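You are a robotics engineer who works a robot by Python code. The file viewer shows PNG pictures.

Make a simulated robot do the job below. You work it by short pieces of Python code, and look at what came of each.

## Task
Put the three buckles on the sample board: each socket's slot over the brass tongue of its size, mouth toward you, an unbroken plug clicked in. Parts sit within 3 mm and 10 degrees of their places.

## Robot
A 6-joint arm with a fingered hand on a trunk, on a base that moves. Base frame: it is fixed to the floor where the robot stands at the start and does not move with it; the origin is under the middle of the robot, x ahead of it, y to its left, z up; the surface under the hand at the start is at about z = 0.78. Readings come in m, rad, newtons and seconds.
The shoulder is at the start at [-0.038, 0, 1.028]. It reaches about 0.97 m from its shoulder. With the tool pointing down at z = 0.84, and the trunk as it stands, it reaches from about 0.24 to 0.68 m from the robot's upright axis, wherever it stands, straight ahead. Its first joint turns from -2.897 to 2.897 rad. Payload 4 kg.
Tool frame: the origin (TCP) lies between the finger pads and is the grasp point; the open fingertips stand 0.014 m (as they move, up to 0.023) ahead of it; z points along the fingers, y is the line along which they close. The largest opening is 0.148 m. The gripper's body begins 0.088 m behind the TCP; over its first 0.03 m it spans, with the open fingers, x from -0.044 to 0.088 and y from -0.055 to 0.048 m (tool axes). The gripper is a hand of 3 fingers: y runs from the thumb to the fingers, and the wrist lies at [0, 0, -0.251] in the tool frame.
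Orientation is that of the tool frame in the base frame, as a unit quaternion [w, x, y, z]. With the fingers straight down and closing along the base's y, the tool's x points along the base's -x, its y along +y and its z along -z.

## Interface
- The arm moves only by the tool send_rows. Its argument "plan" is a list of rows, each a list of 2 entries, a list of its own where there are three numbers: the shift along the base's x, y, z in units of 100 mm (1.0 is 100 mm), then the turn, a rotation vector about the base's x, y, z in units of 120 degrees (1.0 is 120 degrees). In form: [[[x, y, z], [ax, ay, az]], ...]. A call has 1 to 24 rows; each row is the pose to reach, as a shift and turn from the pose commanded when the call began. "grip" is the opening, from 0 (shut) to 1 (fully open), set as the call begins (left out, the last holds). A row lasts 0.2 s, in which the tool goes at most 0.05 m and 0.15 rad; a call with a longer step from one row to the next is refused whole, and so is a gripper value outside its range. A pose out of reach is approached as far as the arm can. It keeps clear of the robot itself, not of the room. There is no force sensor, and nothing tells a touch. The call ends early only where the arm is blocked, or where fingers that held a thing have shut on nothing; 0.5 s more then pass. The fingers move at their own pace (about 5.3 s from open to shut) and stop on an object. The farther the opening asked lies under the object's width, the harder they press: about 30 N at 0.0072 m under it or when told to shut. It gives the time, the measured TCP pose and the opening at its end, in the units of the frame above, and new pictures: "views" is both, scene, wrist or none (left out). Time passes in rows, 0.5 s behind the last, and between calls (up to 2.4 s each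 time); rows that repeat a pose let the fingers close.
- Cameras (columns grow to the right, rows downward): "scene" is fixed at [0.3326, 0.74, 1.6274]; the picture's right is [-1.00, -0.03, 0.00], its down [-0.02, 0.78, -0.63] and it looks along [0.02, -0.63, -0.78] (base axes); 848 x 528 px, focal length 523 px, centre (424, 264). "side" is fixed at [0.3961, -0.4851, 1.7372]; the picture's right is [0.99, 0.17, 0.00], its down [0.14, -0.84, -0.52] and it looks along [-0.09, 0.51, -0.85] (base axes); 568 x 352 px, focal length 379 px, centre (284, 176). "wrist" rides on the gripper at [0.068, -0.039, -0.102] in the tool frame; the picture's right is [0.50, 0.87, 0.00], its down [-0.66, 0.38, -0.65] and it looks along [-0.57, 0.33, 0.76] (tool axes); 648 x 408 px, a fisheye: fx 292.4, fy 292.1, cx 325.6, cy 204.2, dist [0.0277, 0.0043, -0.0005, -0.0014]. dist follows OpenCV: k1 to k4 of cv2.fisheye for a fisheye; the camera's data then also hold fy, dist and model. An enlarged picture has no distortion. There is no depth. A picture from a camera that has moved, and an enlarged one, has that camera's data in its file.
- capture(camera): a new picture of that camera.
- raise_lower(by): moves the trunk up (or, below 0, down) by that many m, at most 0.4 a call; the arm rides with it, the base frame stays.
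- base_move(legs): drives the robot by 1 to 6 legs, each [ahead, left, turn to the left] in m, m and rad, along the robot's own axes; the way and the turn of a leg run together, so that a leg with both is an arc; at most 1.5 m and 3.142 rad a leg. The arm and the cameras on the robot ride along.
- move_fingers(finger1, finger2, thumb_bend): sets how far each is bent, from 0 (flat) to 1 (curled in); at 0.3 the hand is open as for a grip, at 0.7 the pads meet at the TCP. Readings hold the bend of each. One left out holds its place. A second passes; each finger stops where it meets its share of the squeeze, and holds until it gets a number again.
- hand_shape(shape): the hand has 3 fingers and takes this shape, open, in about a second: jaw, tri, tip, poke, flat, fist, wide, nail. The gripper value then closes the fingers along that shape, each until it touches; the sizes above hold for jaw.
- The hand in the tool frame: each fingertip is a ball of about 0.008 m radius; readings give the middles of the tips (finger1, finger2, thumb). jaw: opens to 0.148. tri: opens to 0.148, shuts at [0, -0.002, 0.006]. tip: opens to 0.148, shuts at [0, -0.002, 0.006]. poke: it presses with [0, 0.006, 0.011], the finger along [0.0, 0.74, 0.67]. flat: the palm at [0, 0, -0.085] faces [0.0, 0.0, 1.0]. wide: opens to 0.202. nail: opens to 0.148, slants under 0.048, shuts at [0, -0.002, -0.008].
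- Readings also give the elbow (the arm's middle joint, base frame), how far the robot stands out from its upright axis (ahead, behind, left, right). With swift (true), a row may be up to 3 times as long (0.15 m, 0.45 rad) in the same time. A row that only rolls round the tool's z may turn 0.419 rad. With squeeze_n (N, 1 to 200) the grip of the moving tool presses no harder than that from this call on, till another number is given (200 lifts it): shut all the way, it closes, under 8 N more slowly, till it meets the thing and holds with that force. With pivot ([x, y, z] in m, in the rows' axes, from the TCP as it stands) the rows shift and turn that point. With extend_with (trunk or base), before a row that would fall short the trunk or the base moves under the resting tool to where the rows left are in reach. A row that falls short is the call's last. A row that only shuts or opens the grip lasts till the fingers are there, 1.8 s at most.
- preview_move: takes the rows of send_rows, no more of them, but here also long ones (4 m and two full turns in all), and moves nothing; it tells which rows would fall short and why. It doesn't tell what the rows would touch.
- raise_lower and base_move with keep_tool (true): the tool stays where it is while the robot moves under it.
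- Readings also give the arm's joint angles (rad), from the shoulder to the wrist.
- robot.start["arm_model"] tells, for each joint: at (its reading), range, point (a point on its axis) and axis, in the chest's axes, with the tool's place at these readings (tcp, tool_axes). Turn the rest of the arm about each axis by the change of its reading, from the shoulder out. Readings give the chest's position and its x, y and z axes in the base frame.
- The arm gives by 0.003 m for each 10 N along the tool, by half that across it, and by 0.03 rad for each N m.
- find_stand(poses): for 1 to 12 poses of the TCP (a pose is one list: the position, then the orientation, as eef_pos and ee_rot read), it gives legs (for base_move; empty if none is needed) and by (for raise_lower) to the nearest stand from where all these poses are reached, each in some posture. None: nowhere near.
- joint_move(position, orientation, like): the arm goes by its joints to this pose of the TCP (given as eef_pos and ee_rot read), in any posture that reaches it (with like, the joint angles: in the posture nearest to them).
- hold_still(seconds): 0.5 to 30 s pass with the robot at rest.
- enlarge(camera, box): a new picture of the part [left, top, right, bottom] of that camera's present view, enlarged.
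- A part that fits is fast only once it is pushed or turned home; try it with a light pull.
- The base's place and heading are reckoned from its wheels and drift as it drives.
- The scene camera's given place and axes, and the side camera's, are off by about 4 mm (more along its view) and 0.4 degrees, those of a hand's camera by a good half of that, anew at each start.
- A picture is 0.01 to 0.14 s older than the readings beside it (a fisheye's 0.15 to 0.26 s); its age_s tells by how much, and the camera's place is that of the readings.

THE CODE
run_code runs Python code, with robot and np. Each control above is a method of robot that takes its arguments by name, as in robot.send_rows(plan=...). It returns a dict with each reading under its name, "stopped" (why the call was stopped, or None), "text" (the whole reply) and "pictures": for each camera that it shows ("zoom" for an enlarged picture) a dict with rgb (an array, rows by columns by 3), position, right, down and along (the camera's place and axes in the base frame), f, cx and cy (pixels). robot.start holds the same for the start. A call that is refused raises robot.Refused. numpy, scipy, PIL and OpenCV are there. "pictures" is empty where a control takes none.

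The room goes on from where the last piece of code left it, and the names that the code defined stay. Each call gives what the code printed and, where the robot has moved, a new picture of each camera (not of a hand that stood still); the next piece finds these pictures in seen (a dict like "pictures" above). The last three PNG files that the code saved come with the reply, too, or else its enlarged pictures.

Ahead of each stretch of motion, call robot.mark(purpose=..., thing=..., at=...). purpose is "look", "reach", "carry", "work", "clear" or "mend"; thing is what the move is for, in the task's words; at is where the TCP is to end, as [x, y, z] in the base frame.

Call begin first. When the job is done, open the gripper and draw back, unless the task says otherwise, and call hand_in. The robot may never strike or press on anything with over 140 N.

Request:
begin()

```text
The code runs in /workdir/runs/start0.
t: 0.0
eef_pos: [0.3129, -0.1479, 1.0251]
ee_rot: [0.0, 0.0, 1.0, 0.0]
width: 0.1479
shape: jaw
bend: [0.3, 0.3, 0.3]
fingertips: [[0.0706, 0.0409, 0.0057], [-0.071, 0.0405, 0.0057], [0.0003, -0.0818, 0.0058]]
joint angles: [0.459, -0.124, 0.0, 1.998, 0.093, 1.1, -2.065]
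elbow: [0.0238, 0.0018, 1.3986]
trunk travel left (down, up): [-0.179, 0.138]
robot x, y, heading: [-0.0019, -0.0007, -0.001]
stands out: [0.395, 0.312, 0.343, 0.26]
chest position: [-0.0665, 0.0001, 1.0338]
chest axes: [[0.9825, 0.0, -0.1862], [0.0, 1.0, 0.0], [0.1862, 0.0, 0.9825]]
at 0 s; pictures: scene, wrist, side
```

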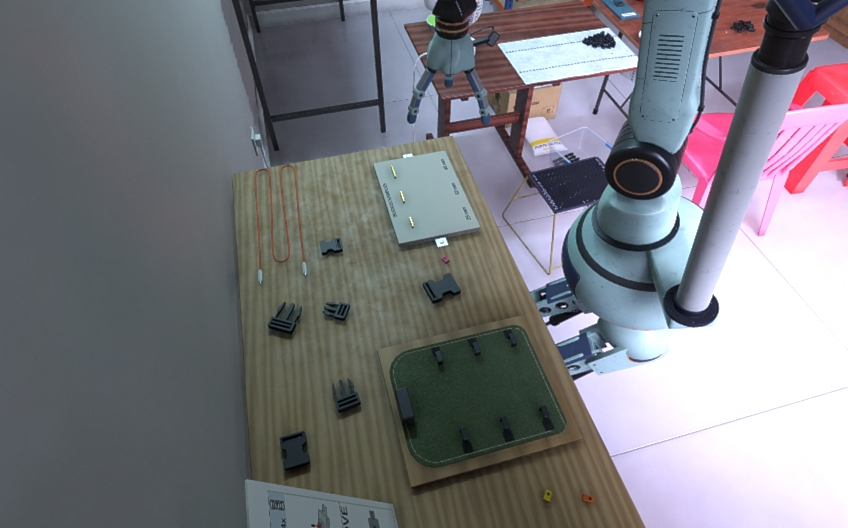

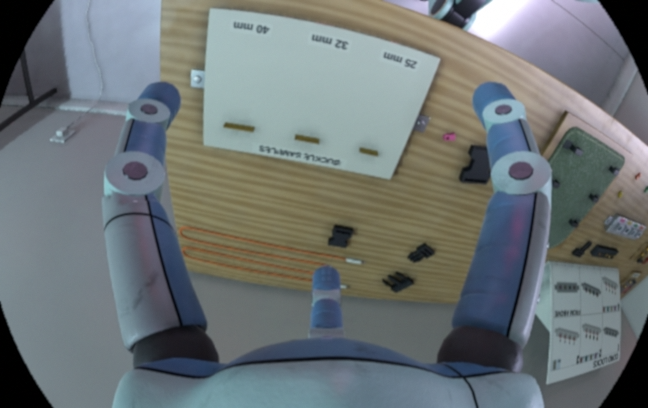

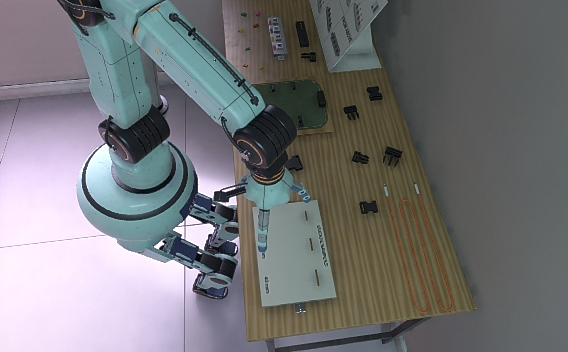

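```python
print(robot.start.keys())
print(robot.start['arm_model'])
print(robot.start['text'])
for k,v in robot.start['pictures'].items():
    print(k,{a:(b if a!='rgb' else b.shape) for a,b in v.items()})
r=robot.enlarge(camera='scene',box=[360,140,500,260])
print(r['text'], {a:(b if a!='rgb' else b.shape) for a,b in r['pictures']['zoom'].items()})
r=robot.enlarge(camera='scene',box=[250,225,390,345])
r=robot.enlarge(camera='scene',box=[250,365,390,485])
```

```text
dict_keys(['stopped', 'text', 't', 'eef_pos', 'ee_rot', 'width', 'shape', 'bend', 'fingertips', 'joint angles', 'elbow', 'trunk travel left (down, up)', 'robot x, y, heading', 'stands out', 'chest position', 'chest axes', 'pictures', 'arm_model'])
{'at': [0.4592, -0.12339, 0.0, 1.99788, 0.09268, 1.10043, -2.06507], 'range': [[-2.86234, 2.86234], [-1.46608, 2.05949], [0.0, 0.0], [0.03491, 2.56563], [-2.86234, 2.86234], [-2.00713, 2.00713], [-3.00197, 3.00197]], 'point': [[0.03, 0.0, -0.1675], [0.03, 0.0, 0.0], [0.0176, 0.0061, 0.1115], [0.0225, 0.0037, 0.3762], [0.1273, -0.0481, 0.3794], [0.3283, -0.1475, 0.3091], [0.3414, -0.1475, 0.2403]], 'axis': [[0.0, 0.0, -1.0], [0.4432, 0.8964, 0.0], [0.0, 0.0, 0.0], [0.4432, 0.8964, 0.0], [0.8554, -0.4229, -0.2992], [0.4661, 0.8803, 0.0883], [0.1862, 0.0, -0.9825]], 'slides': [False, False, False, False, False, False, False], 'tcp': [0.375, -0.1475, 0.0628], 'tool_axes': [[-0.9825, 0.0, -0.1862], [0.0, 1.0, 0.0], [0.1862, 0.0, -0.9825]]}
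t: 0.0
eef_pos: [0.3129, -0.1479, 1.0251]
ee_rot: [0.0, 0.0, 1.0, 0.0]
width: 0.1479
shape: jaw
bend: [0.3, 0.3, 0.3]
fingertips: [[0.0706, 0.0409, 0.0057], [-0.071, 0.0405, 0.0057], [0.0003, -0.0818, 0.0058]]
joint angles: [0.459, -0.124, 0.0, 1.998, 0.093, 1.1, -2.065]
elbow: [0.0238, 0.0018, 1.3986]
trunk travel left (down, up): [-0.179, 0.138]
robot x, y, heading: [-0.0019, -0.0007, -0.001]
stands out: [0.395, 0.312, 0.343, 0.26]
chest position: [-0.0665, 0.0001, 1.0338]
chest axes: [[0.9825, 0.0, -0.1862], [0.0, 1.0, 0.0], [0.1862, 0.0, 0.9825]]
scene {'position': array([0.3326, 0.74  , 1.6274]), 'right': array([-0.9996, -0.0299,  0.    ]), 'down': array([-0.0232,  0.7756, -0.6307]), 'along': array([ 0.0188, -0.6305, -0.776 ]), 'f': 522.6, 'cx': 424.0, 'cy': 264.0, 'age_s': 0.124, 'rgb': (528, 848, 3)}
wrist {'position': array([ 0.2442, -0.1863,  1.1276]), 'right': array([-0.5005,  0.8657,  0.    ]), 'down': array([0.6556, 0.3789, 0.6531]), 'along': array([ 0.5655,  0.327 , -0.7572]), 'f': 292.4, 'cx': 325.6, 'cy': 204.2, 'fy': 292.1, 'dist': array([ 0.0277,  0.0043, -0.0005, -0.0014]), 'model': 'fisheye', 'age_s': 0.193, 'rgb': (408, 648, 3)}
side {'position': array([ 0.3961, -0.4851,  1.7372]), 'right': array([0.9858, 0.168 , 0.    ]), 'down': array([ 0.1436, -0.8423, -0.5196]), 'along': array([-0.0873,  0.5122, -0.8544]), 'f': 378.6, 'cx': 284.0, 'cy': 176.0, 'age_s': 0.127, 'rgb': (352, 568, 3)}
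4.40 times; it has an f, cx and cy of its own {'position': array([0.3326, 0.74  , 1.6274]), 'right': array([-0.9996, -0.0299,  0.    ]), 'down': array([-0.0232,  0.7756, -0.6307]), 'along': array([ 0.0188, -0.6305, -0.776 ]), 'f': 2299.6, 'cx': 397.6, 'cy': 545.6, 'age_s': 0.124, 'rgb': (528, 848, 3)}
at 0 s; pictures: 002_zoom.png, 003_zoom.png, 004_zoom.png
```

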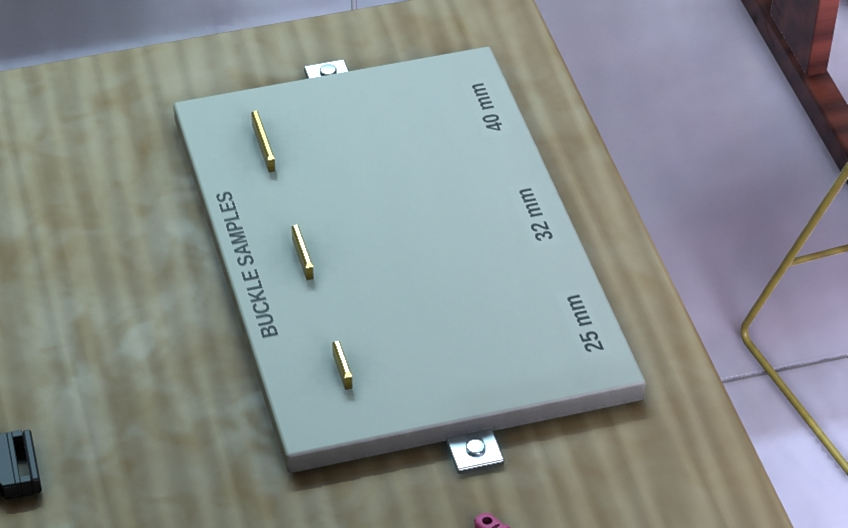

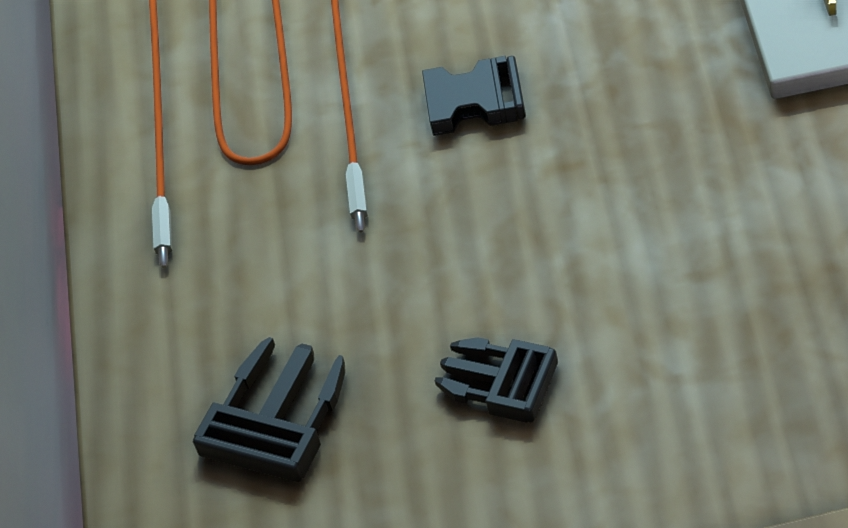

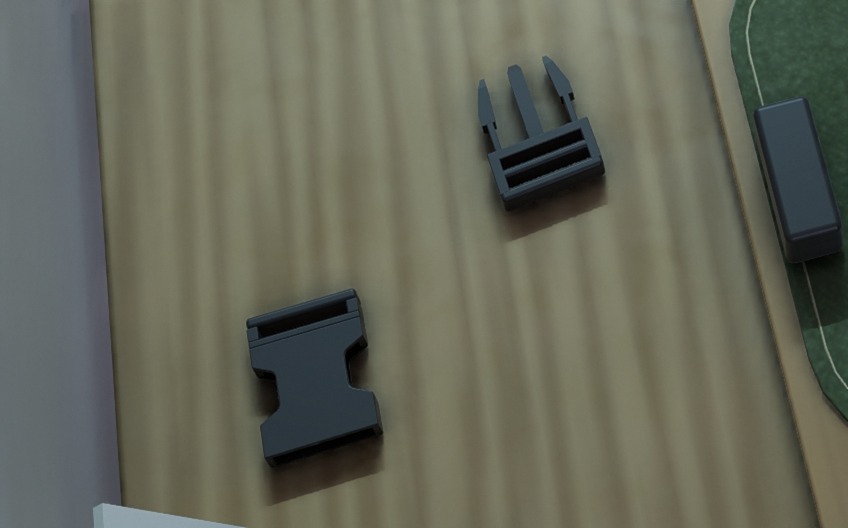

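```python
r=robot.enlarge(camera='side',box=[260,10,355,70])
r=robot.enlarge(camera='scene',box=[390,250,500,320])
r=robot.enlarge(camera='side',box=[320,70,420,170])
```

```text
at 0 s; pictures: 005_zoom.png, 006_zoom.png, 007_zoom.png
```

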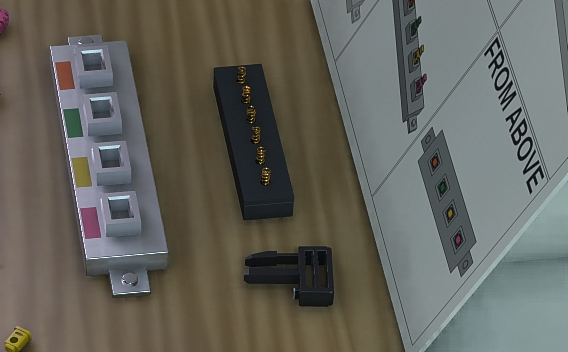

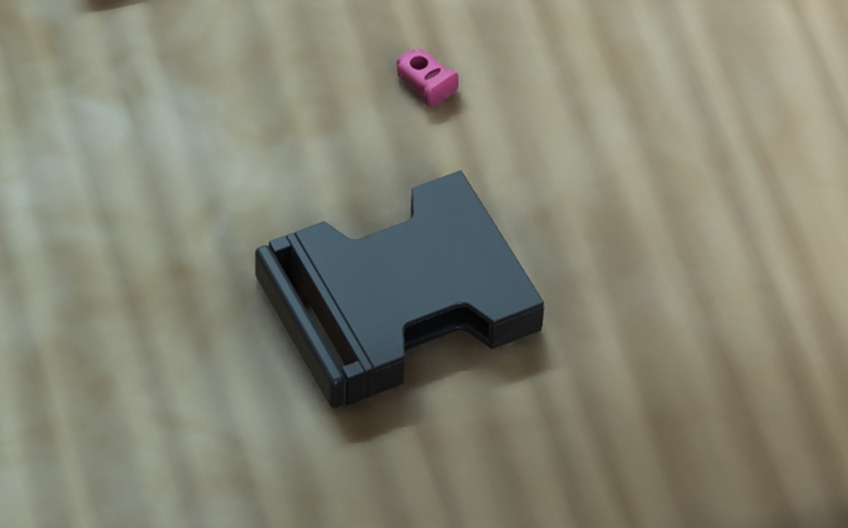

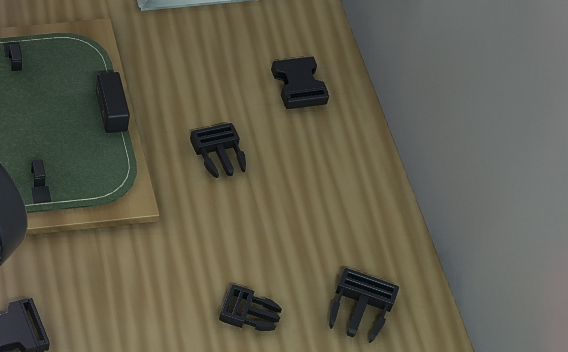

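```python
import cv2
from PIL import Image, ImageDraw
from scipy.spatial.transform import Rotation as Rot
from scipy.optimize import least_squares
def camR(c): return np.array([c['right'],c['down'],c['along']],float)
def proj(c,P):
    P=np.atleast_2d(np.asarray(P,float)); q=(P-np.array(c['position']))@camR(c).T
    if c.get('model')=='fisheye':
        r=np.hypot(q[:,0],q[:,1]); th=np.arctan2(r,q[:,2]); k=c['dist']
        td=th*(1+k[0]*th**2+k[1]*th**4+k[2]*th**6+k[3]*th**8); s=td/np.maximum(r,1e-12)
        return np.c_[c['f']*q[:,0]*s+c['cx'], c['fy']*q[:,1]*s+c['cy']]
    return np.c_[c['f']*q[:,0]/q[:,2]+c['cx'], c.get('fy',c['f'])*q[:,1]/q[:,2]+c['cy']]
def ray(c,uv):
    u,v=uv; x=(u-c['cx'])/c['f']; y=(v-c['cy'])/c.get('fy',c['f'])
    if c.get('model')=='fisheye':
        td=np.hypot(x,y); th=td; k=c['dist']
        for _ in range(20): th=td/(1+k[0]*th**2+k[1]*th**4+k[2]*th**6+k[3]*th**8)
        d=np.array([np.sin(th)*x/max(td,1e-12),np.sin(th)*y/max(td,1e-12),np.cos(th)])
    else: d=np.array([x,y,1.])
    d=d@camR(c); return d/np.linalg.norm(d)
def bp(c,uv,z):
    d=ray(c,uv); p=np.array(c['position']); return p+d*(z-p[2])/d[2]
def tri(obs):
    A=np.zeros((3,3));b=np.zeros(3)
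    for c,uv in obs:
        d=ray(c,uv);M=np.eye(3)-np.outer(d,d);A+=M;b+=M@np.array(c['position'])
    P=np.linalg.solve(A,b)
    return P,[np.linalg.norm(np.cross(P-np.array(c['position']),ray(c,uv))) for c,uv in obs]
def save(name,a): Image.fromarray(np.asarray(a).astype(np.uint8)).save(name)
def gam(a,g=0.6): return (255*(a/255.)**g).astype(np.uint8)
def zoom(cam,u,v,k=6):
    W,H={'scene':(848,528),'side':(568,352),'wrist':(648,408)}[cam]
    w,h=W/k/2,H/k/2
    return robot.enlarge(camera=cam,box=[float(max(0,u-w)),float(max(0,v-h)),float(min(W,u+w)),float(min(H,v+h))])['pictures']['zoom']
SC=robot.start['pictures']['scene']; SD=robot.start['pictures']['side']; W0=robot.start['pictures']['wrist']
pix={'S25':(331,246),'S40':(441,288),'S32':(295,451),'P40':(285,318),'P25':(337,311),'P32':(346,396),'T':(403,197)}
Z={};ZD={}
for k,p in pix.items():
    P=bp(SC,p,0.787); print(k,P.round(3))
    Z[k]=zoom('scene',*p,k=7 if k!='T' else 6)
    ZD[k]=zoom('side',*proj(SD,P)[0],k=7 if k!='T' else 3.5)
save('a.png',np.vstack([np.hstack([gam(Z[k]['rgb'][64:464,174:674]) for k in ks]) for ks in (['S25','S32','S40'],['P25','P32','P40'])]))
save('b.png',np.vstack([np.hstack([gam(ZD[k]['rgb'][:,84:484]) for k in ks]) for ks in (['S25','S32','S40'],['P25','P32','P40'])]))
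save('c.png',ZD['T']['rgb'])
```

```text
S25 [0.553 0.014 0.787]
S40 [0.317 0.118 0.787]
S32 [0.548 0.45  0.787]
P40 [0.615 0.198 0.787]
P25 [0.517 0.179 0.787]
P32 [0.478 0.354 0.787]
T [ 0.407 -0.141  0.787]
at 0 s; pictures: a.png, b.png, c.png
```

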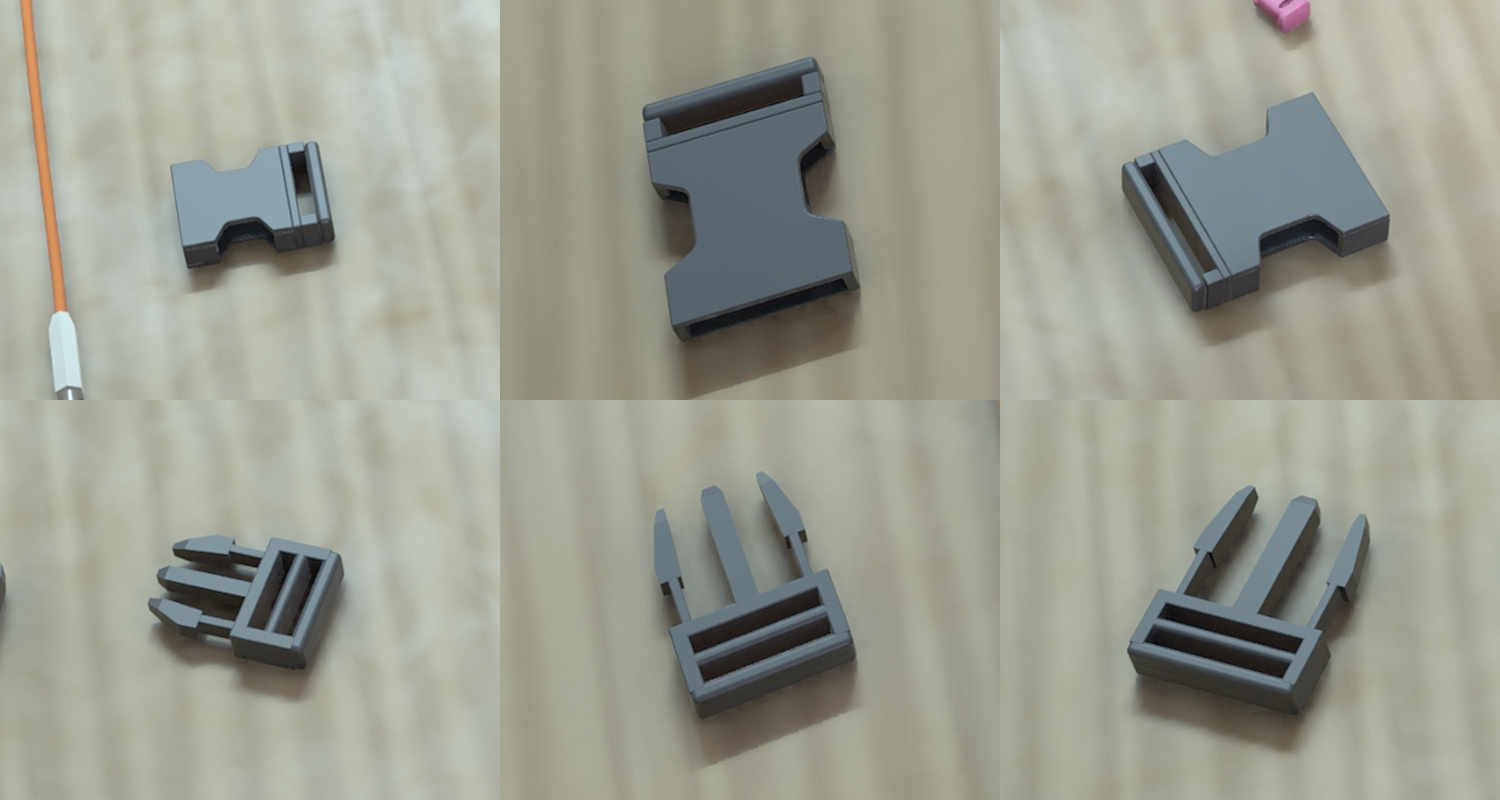

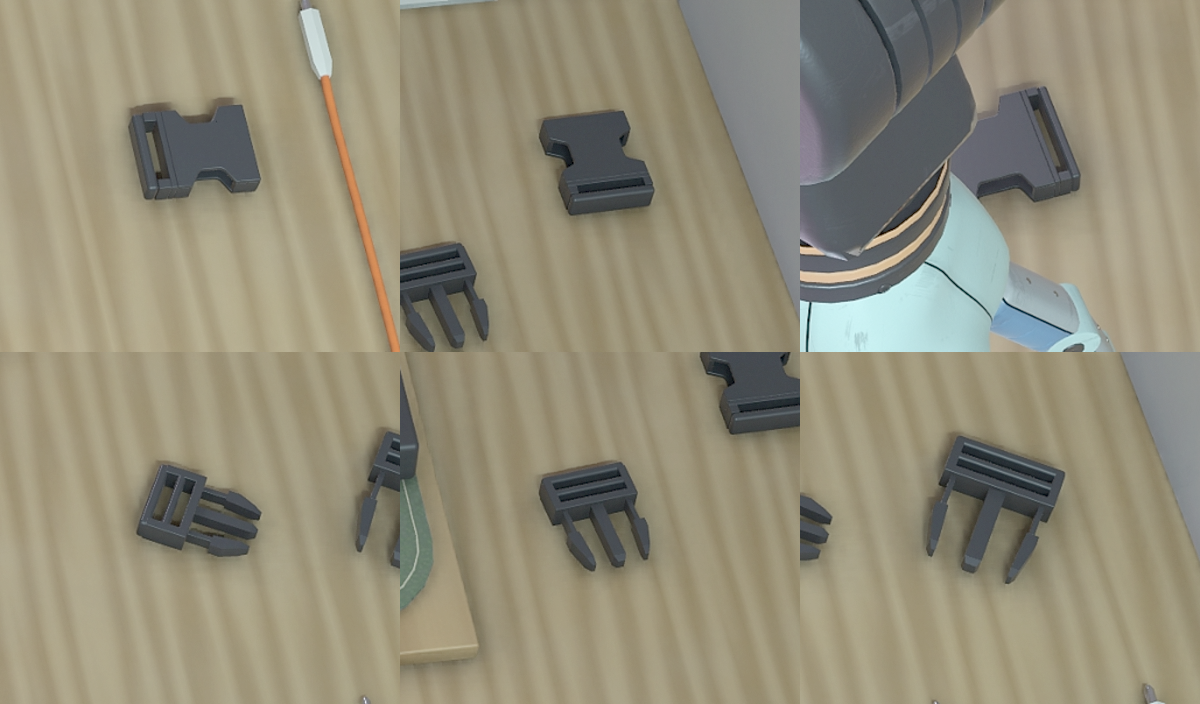

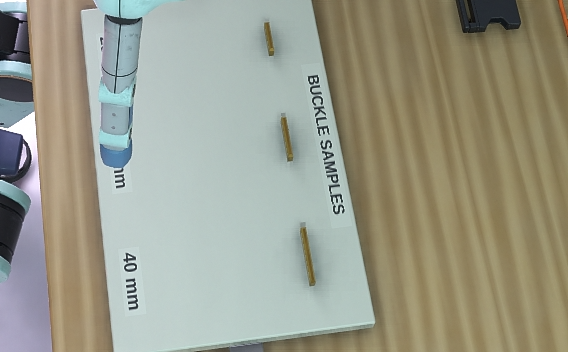

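```python
B_sc=robot.enlarge(camera='scene',box=[360,140,500,260])['pictures']['zoom']
B_sd=robot.enlarge(camera='side',box=[220,190,400,320])['pictures']['zoom']
B_w=robot.enlarge(camera='wrist',box=[180,0,460,200])['pictures']['zoom']
def up(a,k): return cv2.resize(a,None,fx=k,fy=k,interpolation=cv2.INTER_CUBIC)
save('a.png',up(B_sc['rgb'],2));save('b.png',up(B_sd['rgb'],2));save('c.png',up(B_w['rgb'],2))
print({a:b for a,b in B_w.items() if a!='rgb'})
```

```text
{'position': array([ 0.2442, -0.1863,  1.1276]), 'right': array([-0.5005,  0.8657,  0.    ]), 'down': array([0.6556, 0.3789, 0.6531]), 'along': array([ 0.5655,  0.327 , -0.7572]), 'f': 524.0, 'cx': 339.3, 'cy': 565.9, 'age_s': 0.193}
at 0 s; pictures: a.png, b.png, c.png
```

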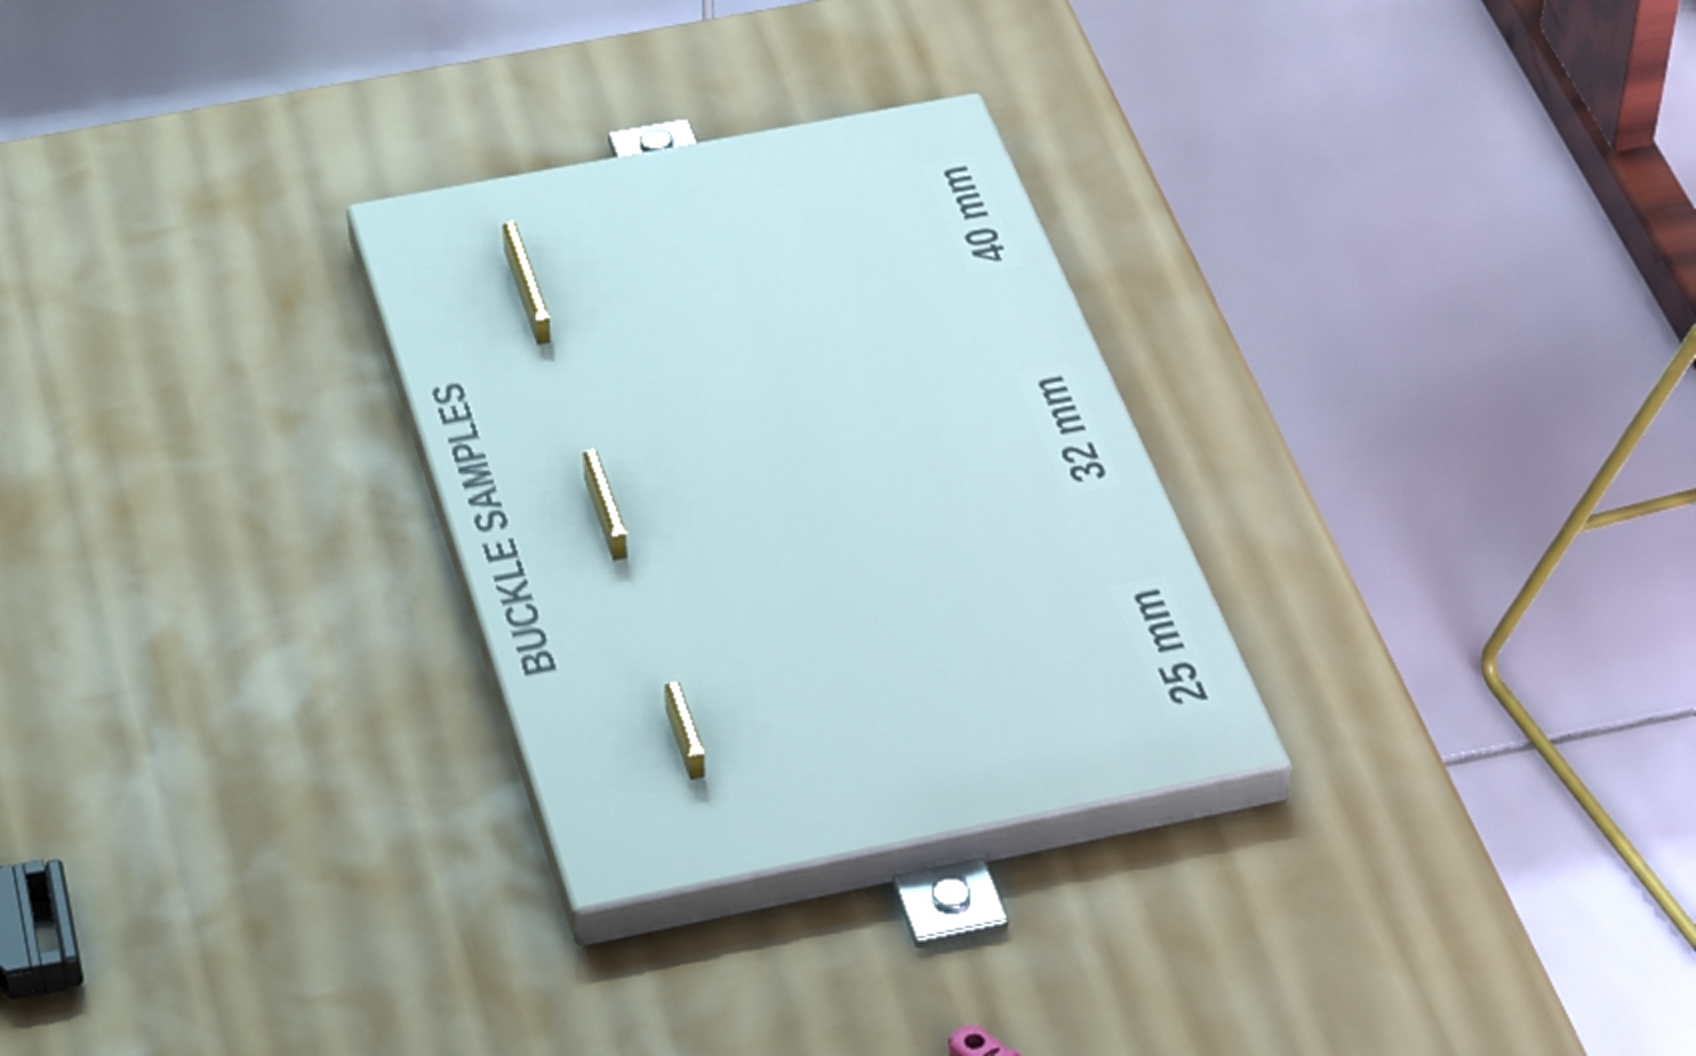

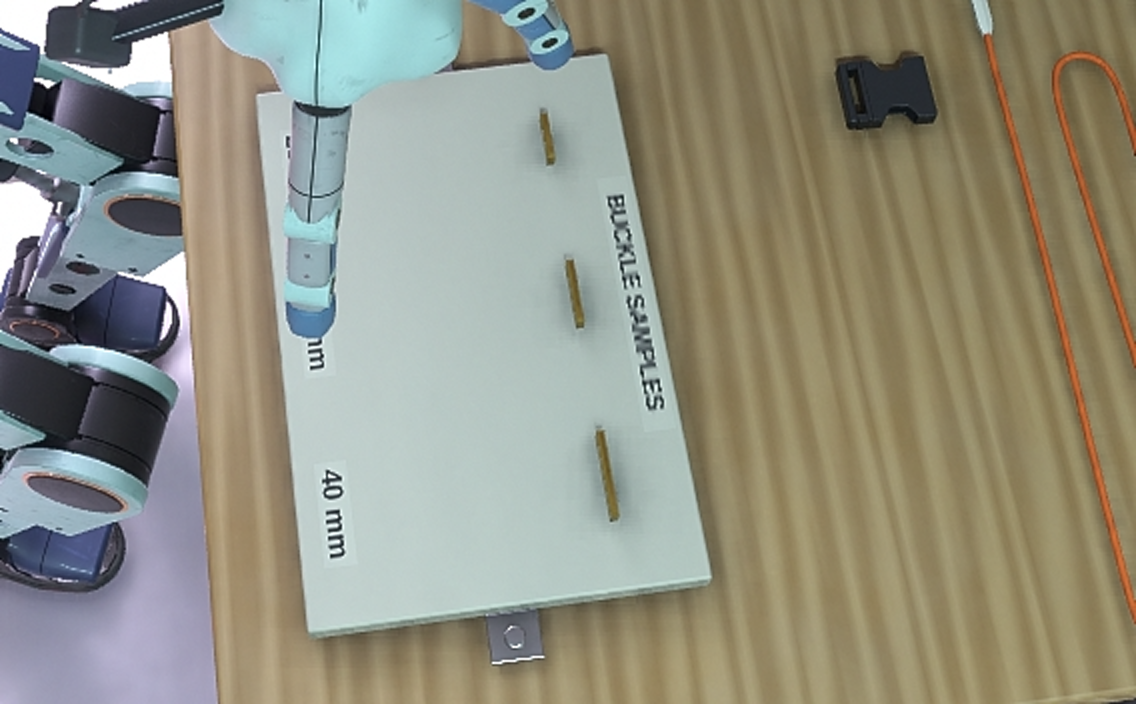

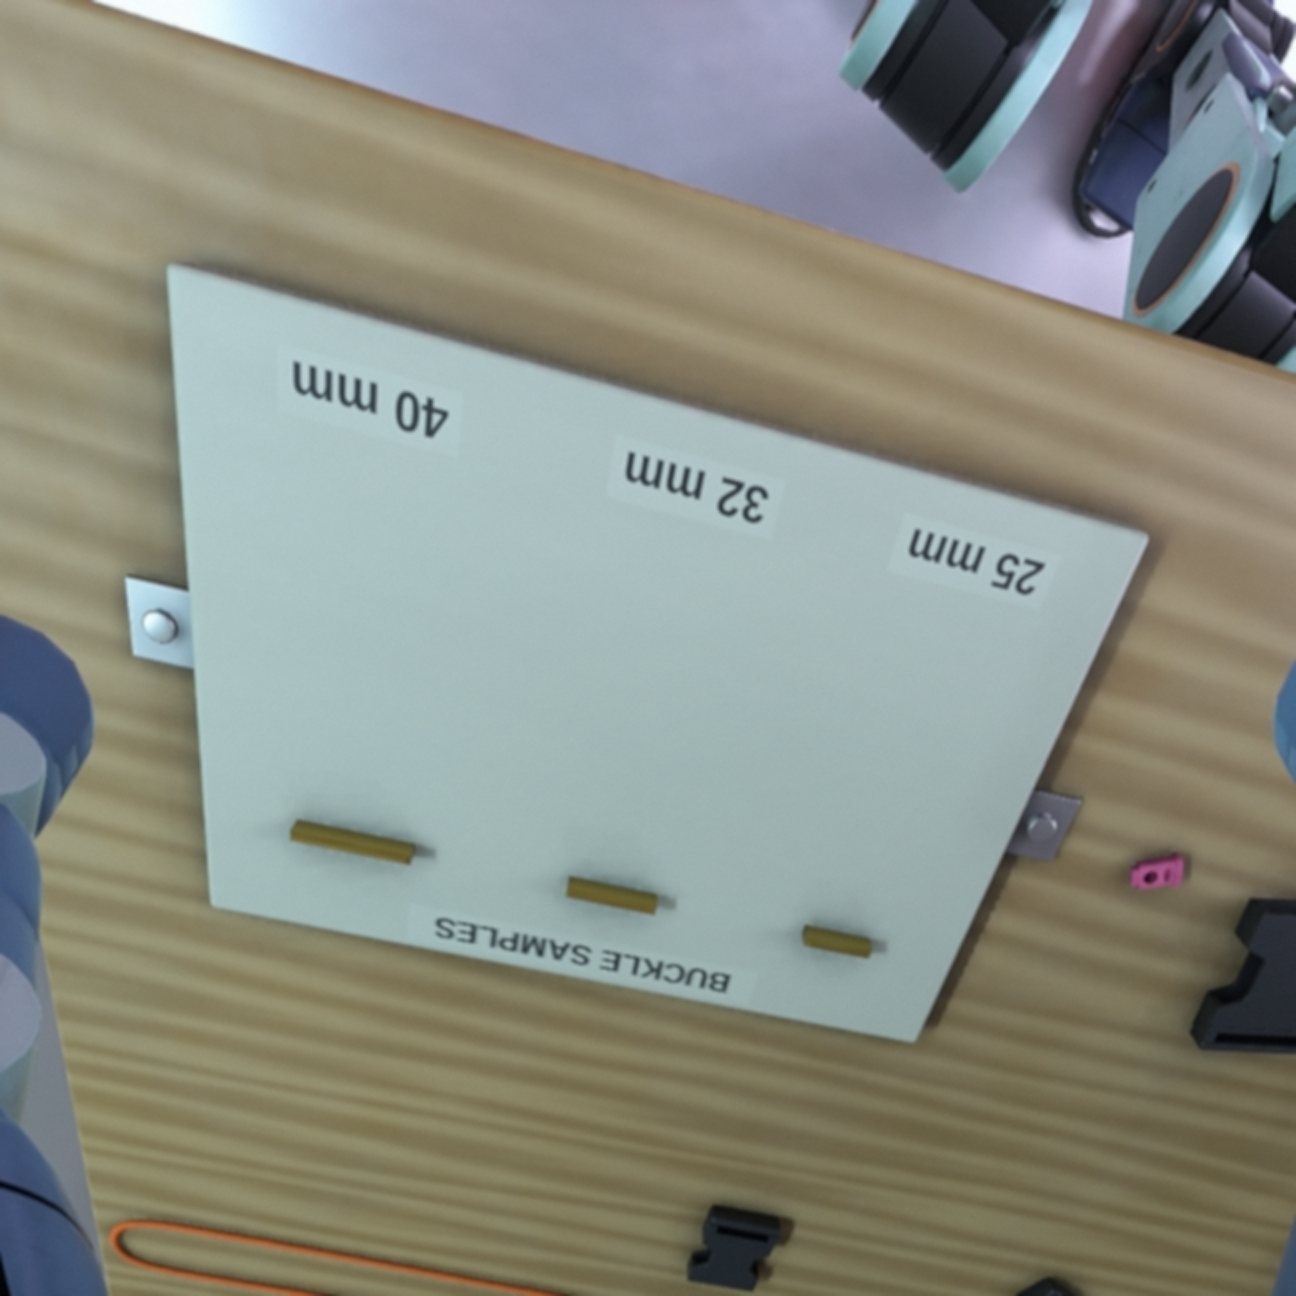

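```python
h=lambda p:np.array(p)/2.
corn={'farR':((349,207),(711,577),(211,904)),'nearR':((979,93),(309,631),(168,265)),'nearL':((1291,763),(257,95),(1148,535)),'farL':((575,911),(608,55),(915,1042)),
'screwR':((656,138),(514,636),(159,626))}
for k,(a,b,c) in corn.items():
    o=[(B_sc,h(a)),(B_sd,h(b)),(B_w,h(c))]
    for oo in (o,o[:2],[o[0],o[2]]):
        P,e=tri(oo); print(k,P.round(4),(np.array(e)*1000).round(1))
def rect(c,ctr,z,size=0.1,n=500,ang=0):
    # top view: picture up = direction ang (0 => +x), picture left = +y
    s=(np.arange(n)+0.5-n/2)*size/n
    U,V=np.meshgrid(s,s); a=-V; b=-U
    X=ctr[0]+a*np.cos(ang)-b*np.sin(ang); Y=ctr[1]+a*np.sin(ang)+b*np.cos(ang)
    uv=proj(c,np.c_[X.ravel(),Y.ravel(),np.full(n*n,z)])-0.5
    return cv2.remap(c['rgb'],uv[:,0].reshape(n,n).astype(np.float32),uv[:,1].reshape(n,n).astype(np.float32),cv2.INTER_CUBIC)
```

```text
farR [ 0.4829 -0.2393  0.7995] [2.3 0.4 2.6]
farR [ 0.4837 -0.2398  0.8014] [0.6 0.6]
farR [ 0.4825 -0.2391  0.7999] [2.4 2.4]
nearR [ 0.3112 -0.2914  0.8018] [1.4 1.8 2.5]
nearR [ 0.3111 -0.2932  0.8021] [0.7 0.7]
nearR [ 0.3112 -0.2877  0.8061] [0.8 0.8]
nearL [ 0.2336 -0.04    0.8003] [0.3 2.1 2. ]
nearL [ 0.2331 -0.0388  0.8013] [0.8 0.8]
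nearL [ 0.2343 -0.041   0.7989] [0.6 0.6]
farL [0.4058 0.0134 0.799 ] [1.3 1.6 1.8]
farL [0.4062 0.0143 0.8007] [0.8 0.8]
farL [0.4062 0.0123 0.7977] [1.1 1.1]
screwR [ 0.4004 -0.2773  0.7946] [2.4 1.2 2.7]
screwR [ 0.401  -0.2786  0.7958] [1. 1.]
screwR [ 0.4    -0.2753  0.7968] [2.3 2.3]
at 0 s; pictures: none, as the robot has not moved
```

```python
def sa(k,p): # pixel in first mosaic -> zoom px
    col={'25':0,'32':1,'40':2}[k[1:]]; row=0 if k[0]=='S' else 1
    return (Z[k],np.array([p[0]-500*col+174,p[1]-400*row+64.]))
def sb(k,p):
    col={'25':0,'32':1,'40':2}[k[1:]]; row=0 if k[0]=='S' else 1
    return (ZD[k],np.array([p[0]-400*col+84,p[1]-352*row+0.]))
for k,a,b in [('S25',(171,165),(260,177)),('S25',(183,247),(243,105)),('S32',(671,323),(623,111)),('S32',(852,270),(541,120)),('P32',(670,627),(637,487)),('P32',(828,570),(547,503)),('P40',(1160,590),(1054,509)),('P40',(1322,630),(940,471)),('P25',(272,538),(183,537)),('P25',(231,629),(207,476)),('S40',(1259,235),(999,97))]:
    P,e=tri([sa(k,a),sb(k,b)]);print(k,P.round(4),(np.array(e)*1000).round(1))
def hgt(c,top,bot,z):
    P=bp(c,top,z); zs=np.linspace(z-0.03,z,601); uv=proj(c,np.c_[np.full(601,P[0]),np.full(601,P[1]),zs]); i=np.argmin(np.linalg.norm(uv-bot,axis=1)); return z-zs[i]
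print('board',hgt(B_sc,h((575,911)),h((580,946)),0.8),hgt(B_sc,h((1291,763)),h((1290,799)),0.8))
print('tongue',hgt(B_sc,h((696,752)),h((697,779)),0.81))
print('S32',hgt(Z['S32'],sa('S32',(671,323))[1],sa('S32',(682,342))[1],0.8))
print('S40',hgt(Z['S40'],sa('S40',(1389,213))[1],sa('S40',(1388,241))[1],0.8))
print('S25',hgt(Z['S25'],sa('S25',(183,247))[1],sa('S25',(188,269))[1],0.8))
ctr={k:bp(SC,p,0.795)[:2].round(3) for k,p in pix.items()}
print(ctr)
save('a.png',np.vstack([np.hstack([gam(rect(Z[k],ctr[k],0.799,0.08,560)) for k in ks]) for ks in (['S25','S32','S40'],['P25','P32','P40'])]))
```

```text
S25 [0.5746 0.0109 0.799 ] [0.7 0.7]
S25 [0.5666 0.0424 0.798 ] [0.4 0.4]
S32 [0.5564 0.4821 0.8001] [1. 1.]
S32 [0.518  0.4694 0.8002] [1.4 1.4]
P32 [0.4929 0.368  0.8023] [1. 1.]
P32 [0.4547 0.352  0.8019] [3. 3.]
P40 [0.635  0.2034 0.7989] [0.5 0.5]
P40 [0.5875 0.2151 0.7994] [1.7 1.7]
P25 [0.5104 0.1659 0.7981] [1.3 1.3]
P25 [0.5176 0.1975 0.8003] [0.7 0.7]
S40 [0.3136 0.1445 0.8069] [1.4 1.4]
board 0.012900000000000023 0.012900000000000023
tongue 0.009650000000000047
S32 0.012800000000000034
S40 0.013399999999999967
S25 0.010149999999999992
{'S25': array([0.551, 0.021]), 'S40': array([0.317, 0.124]), 'S32': array([0.546, 0.453]), 'P40': array([0.612, 0.203]), 'P25': array([0.516, 0.184]), 'P32': array([0.477, 0.357]), 'T': array([ 0.407, -0.133])}
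at 0 s; pictures: a.png
```

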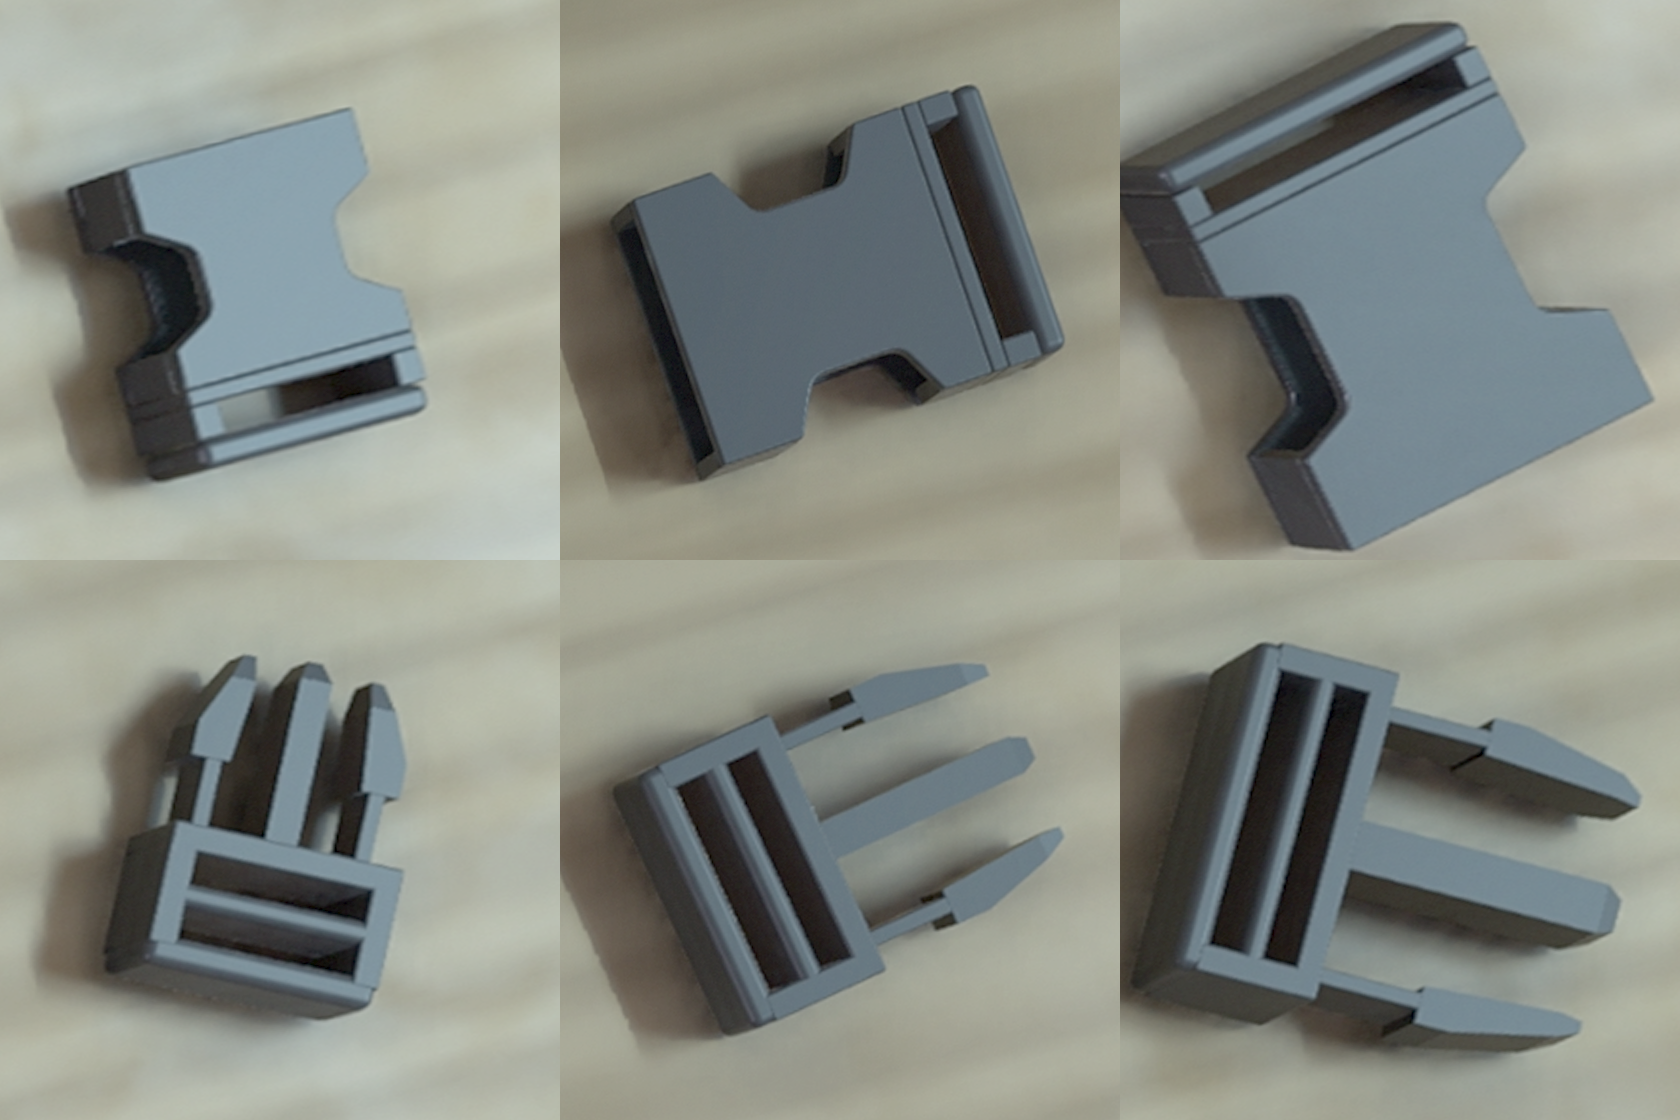

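```python
for p in [(233,174),(241,320),(249,478)]: print('edge',bp(SC,p,0.788).round(3))
for p in [(452,137),(640,520)]: print('front edge',bp(SC,p,0.788).round(3))
print('sign top',tri([(SC,(247,480)),(SD,(388,3))]))
print('sign foot',bp(SD,(330,71),0.788),bp(SD,(381,67),0.788))
a=robot.enlarge(camera='scene',box=[170,0,380,200])['pictures']['zoom']; WA=a
b=robot.enlarge(camera='side',box=[290,0,430,110])['pictures']['zoom']; WB=b
c=robot.enlarge(camera='scene',box=[370,0,540,135])['pictures']['zoom']; WC=c
save('a.png',gam(a['rgb']));save('b.png',up(b['rgb'],2));save('c.png',up(c['rgb'],2))
```

```text
edge [ 0.821 -0.207  0.788]
edge [0.697 0.206 0.788]
edge [0.612 0.494 0.788]
front edge [ 0.293 -0.366  0.788]
front edge [0.019 0.537 0.788]
sign top (array([0.52795731, 0.57180046, 1.04579785]), [np.float64(0.00023951777835254243), np.float64(0.00023951777835235863)])
sign foot [0.38627691 0.53882585 0.788     ] [0.56299798 0.58926411 0.788     ]
at 0 s; pictures: a.png, b.png, c.png
```

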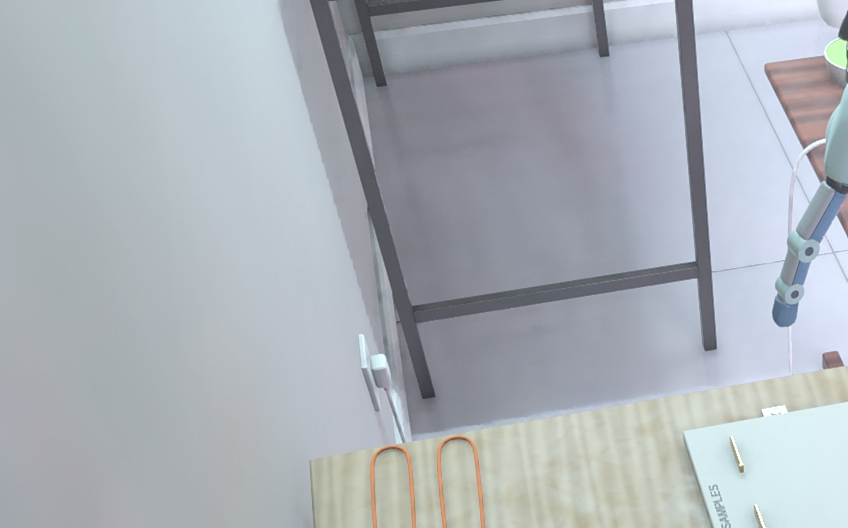

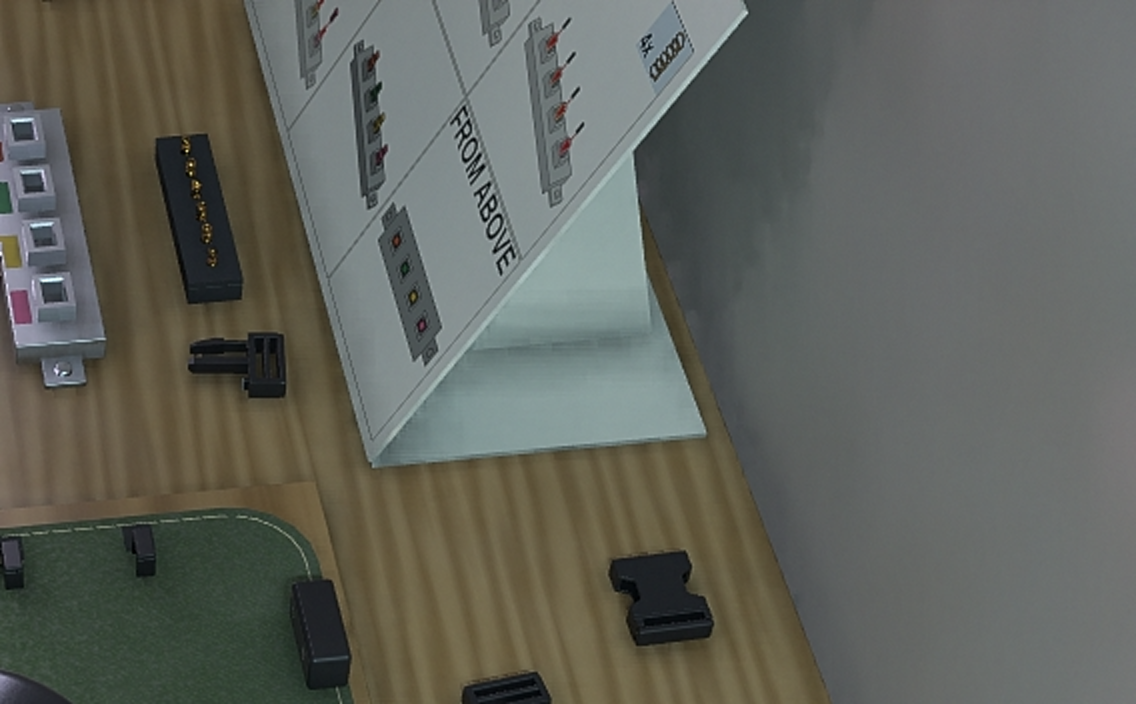

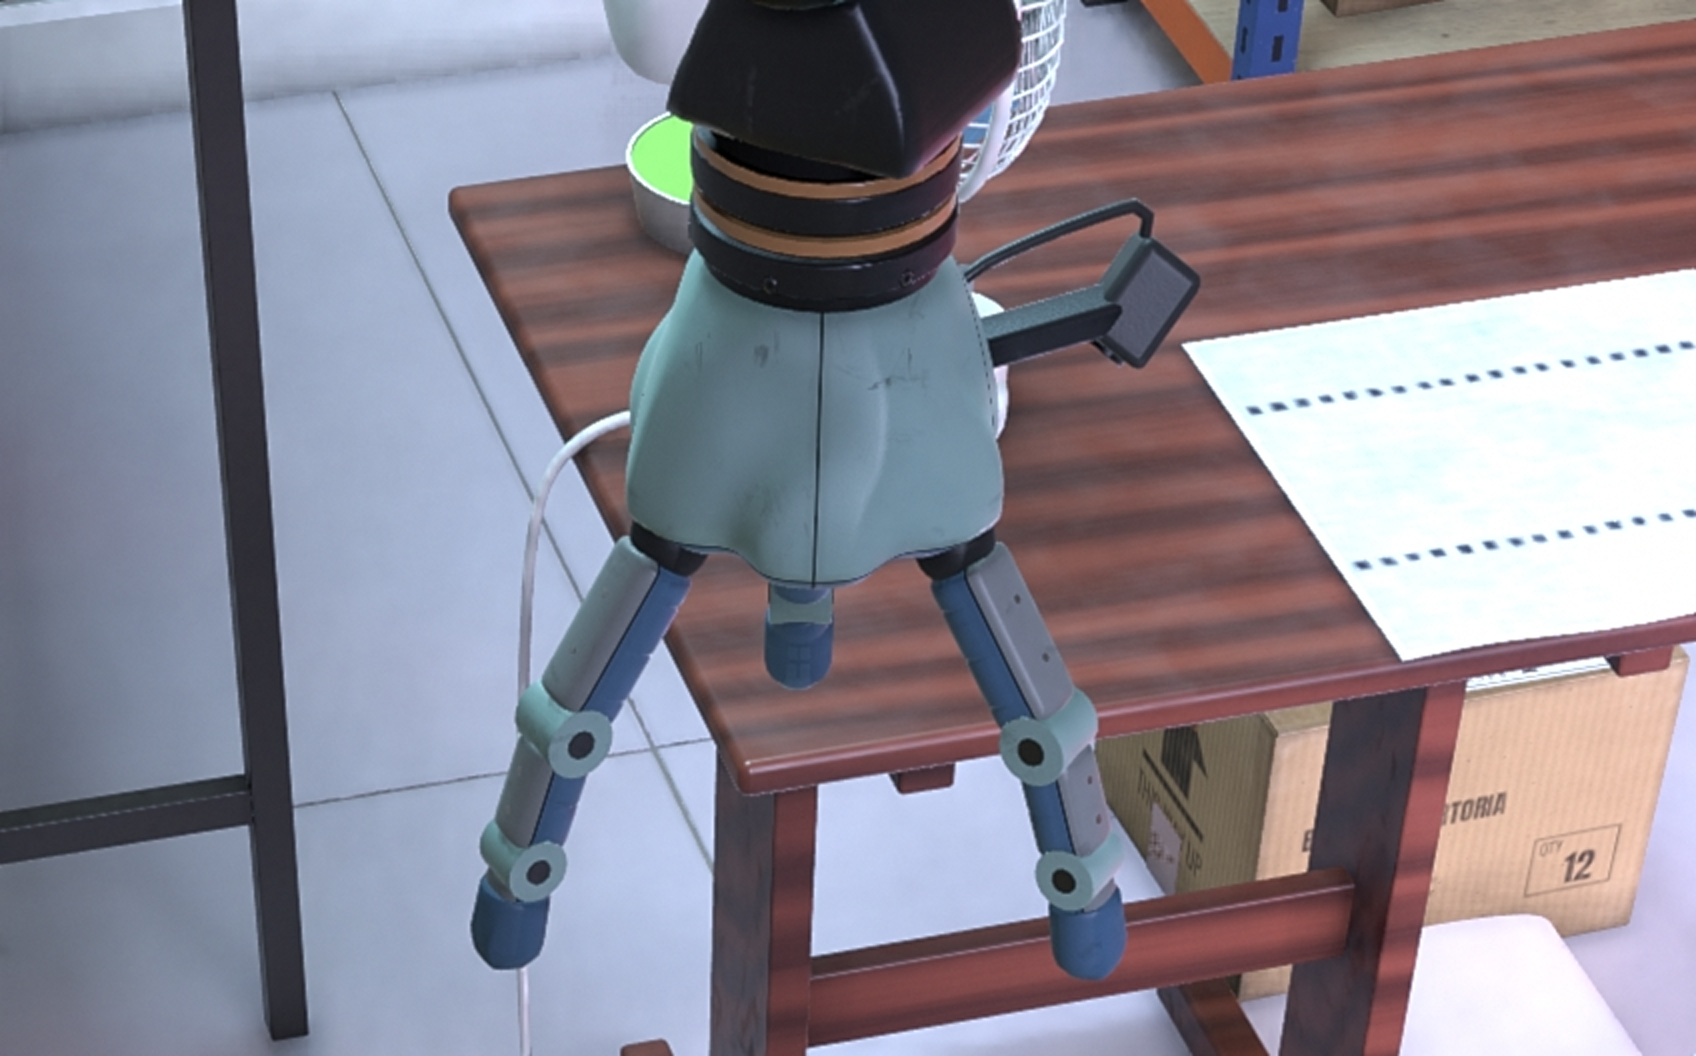

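```python
th=np.radians(16.9); ex=np.array([np.cos(th),np.sin(th),0]); ey=np.array([-np.sin(th),np.cos(th),0])
for p in [(411,436),(372,84),(395,305)]:
    P=bp(WA,p,0); print('wall foot',P.round(3),P@ex)
print('table far edge',bp(SC,(241,320),0.788)@ex)
for k in ctr: print(k, np.r_[ctr[k],0]@ex, np.r_[ctr[k],0]@ey)
print('sign',np.array([0.528,0.5718,0])@ex,np.array([0.528,0.5718,0])@ey)
print('outlet',tri([(WA,(378,370)),(W0,(66,132))]), tri([(WA,(378,370)),(W0,(66,132))])[0]@ex)
def Rpsi(psi_deg,pitch=0.):
    p=np.radians(psi_deg); y=np.array([np.cos(p),np.sin(p),0]); z=np.array([0,0,-1.]); x=np.cross(y,z)
    return Rot.from_matrix(np.c_[x,y,z])*Rot.from_rotvec([np.radians(pitch),0,0])
def q_of(R): x,y,z,w=R.as_quat(); return [float(w),float(x),float(y),float(z)]
def R_of(q): return Rot.from_quat([q[1],q[2],q[3],q[0]])
psis={'S40':27,'S25':-165.5,'S32':-71.5,'P25':-11,'P32':-65,'P40':-104}
for k in psis:
    r=robot.find_stand(poses=[[*map(float,ctr[k]),0.811,*q_of(Rpsi(psis[k]))]]); print(k,r['text'])
poses=[[*map(float,ctr[k]),0.811,*q_of(Rpsi(psis[k]))] for k in psis]+[[0.28,-0.07,0.823,*q_of(Rpsi(17))],[0.42,-0.22,0.823,*q_of(Rpsi(17))],[0.32,-0.25,0.823,*q_of(Rpsi(17))]]
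print(robot.find_stand(poses=poses)['text'])
```

```text
wall foot [ 1.12  -1.164  0.   ] 0.7328796085987698
wall foot [ 1.487 -2.429 -0.   ] 0.716958207456283
wall foot [ 1.236 -1.555  0.   ] 0.7307910883676549
table far edge 0.7268328561961152
S25 0.5333090308813051 -0.14008382340742737
S40 0.33935697815244487 0.026492289052497286
S32 0.654108310595462 0.2747131558734503
P40 0.6445824587437009 0.016323415081563833
P25 0.5472050129958039 0.0260513675699015
P32 0.5601807627100549 0.20291750316219942
T 0.3507597369628786 -0.24557199947415054
sign 0.6714210866818975 0.3936152491442626
outlet (array([ 1.01895181, -0.88039711,  0.34928538]), [np.float64(0.014676682473196548), np.float64(0.014676682473196328)]) 0.7190135638985841
S40 legs: []
by: 0.0
S25 legs: []
by: 0.1
S32 legs: [[0.075, 0.225, 0.0]]
by: -0.1
P25 legs: []
by: 0.0
P32 legs: [[0.075, 0.0, 0.0]]
by: 0.0
P40 legs: [[0.075, 0.075, 0.0]]
by: 0.0
legs: [[0.075, 0.15, 0.0]]
by: -0.1
at 0 s; pictures: scene, wrist, side
```

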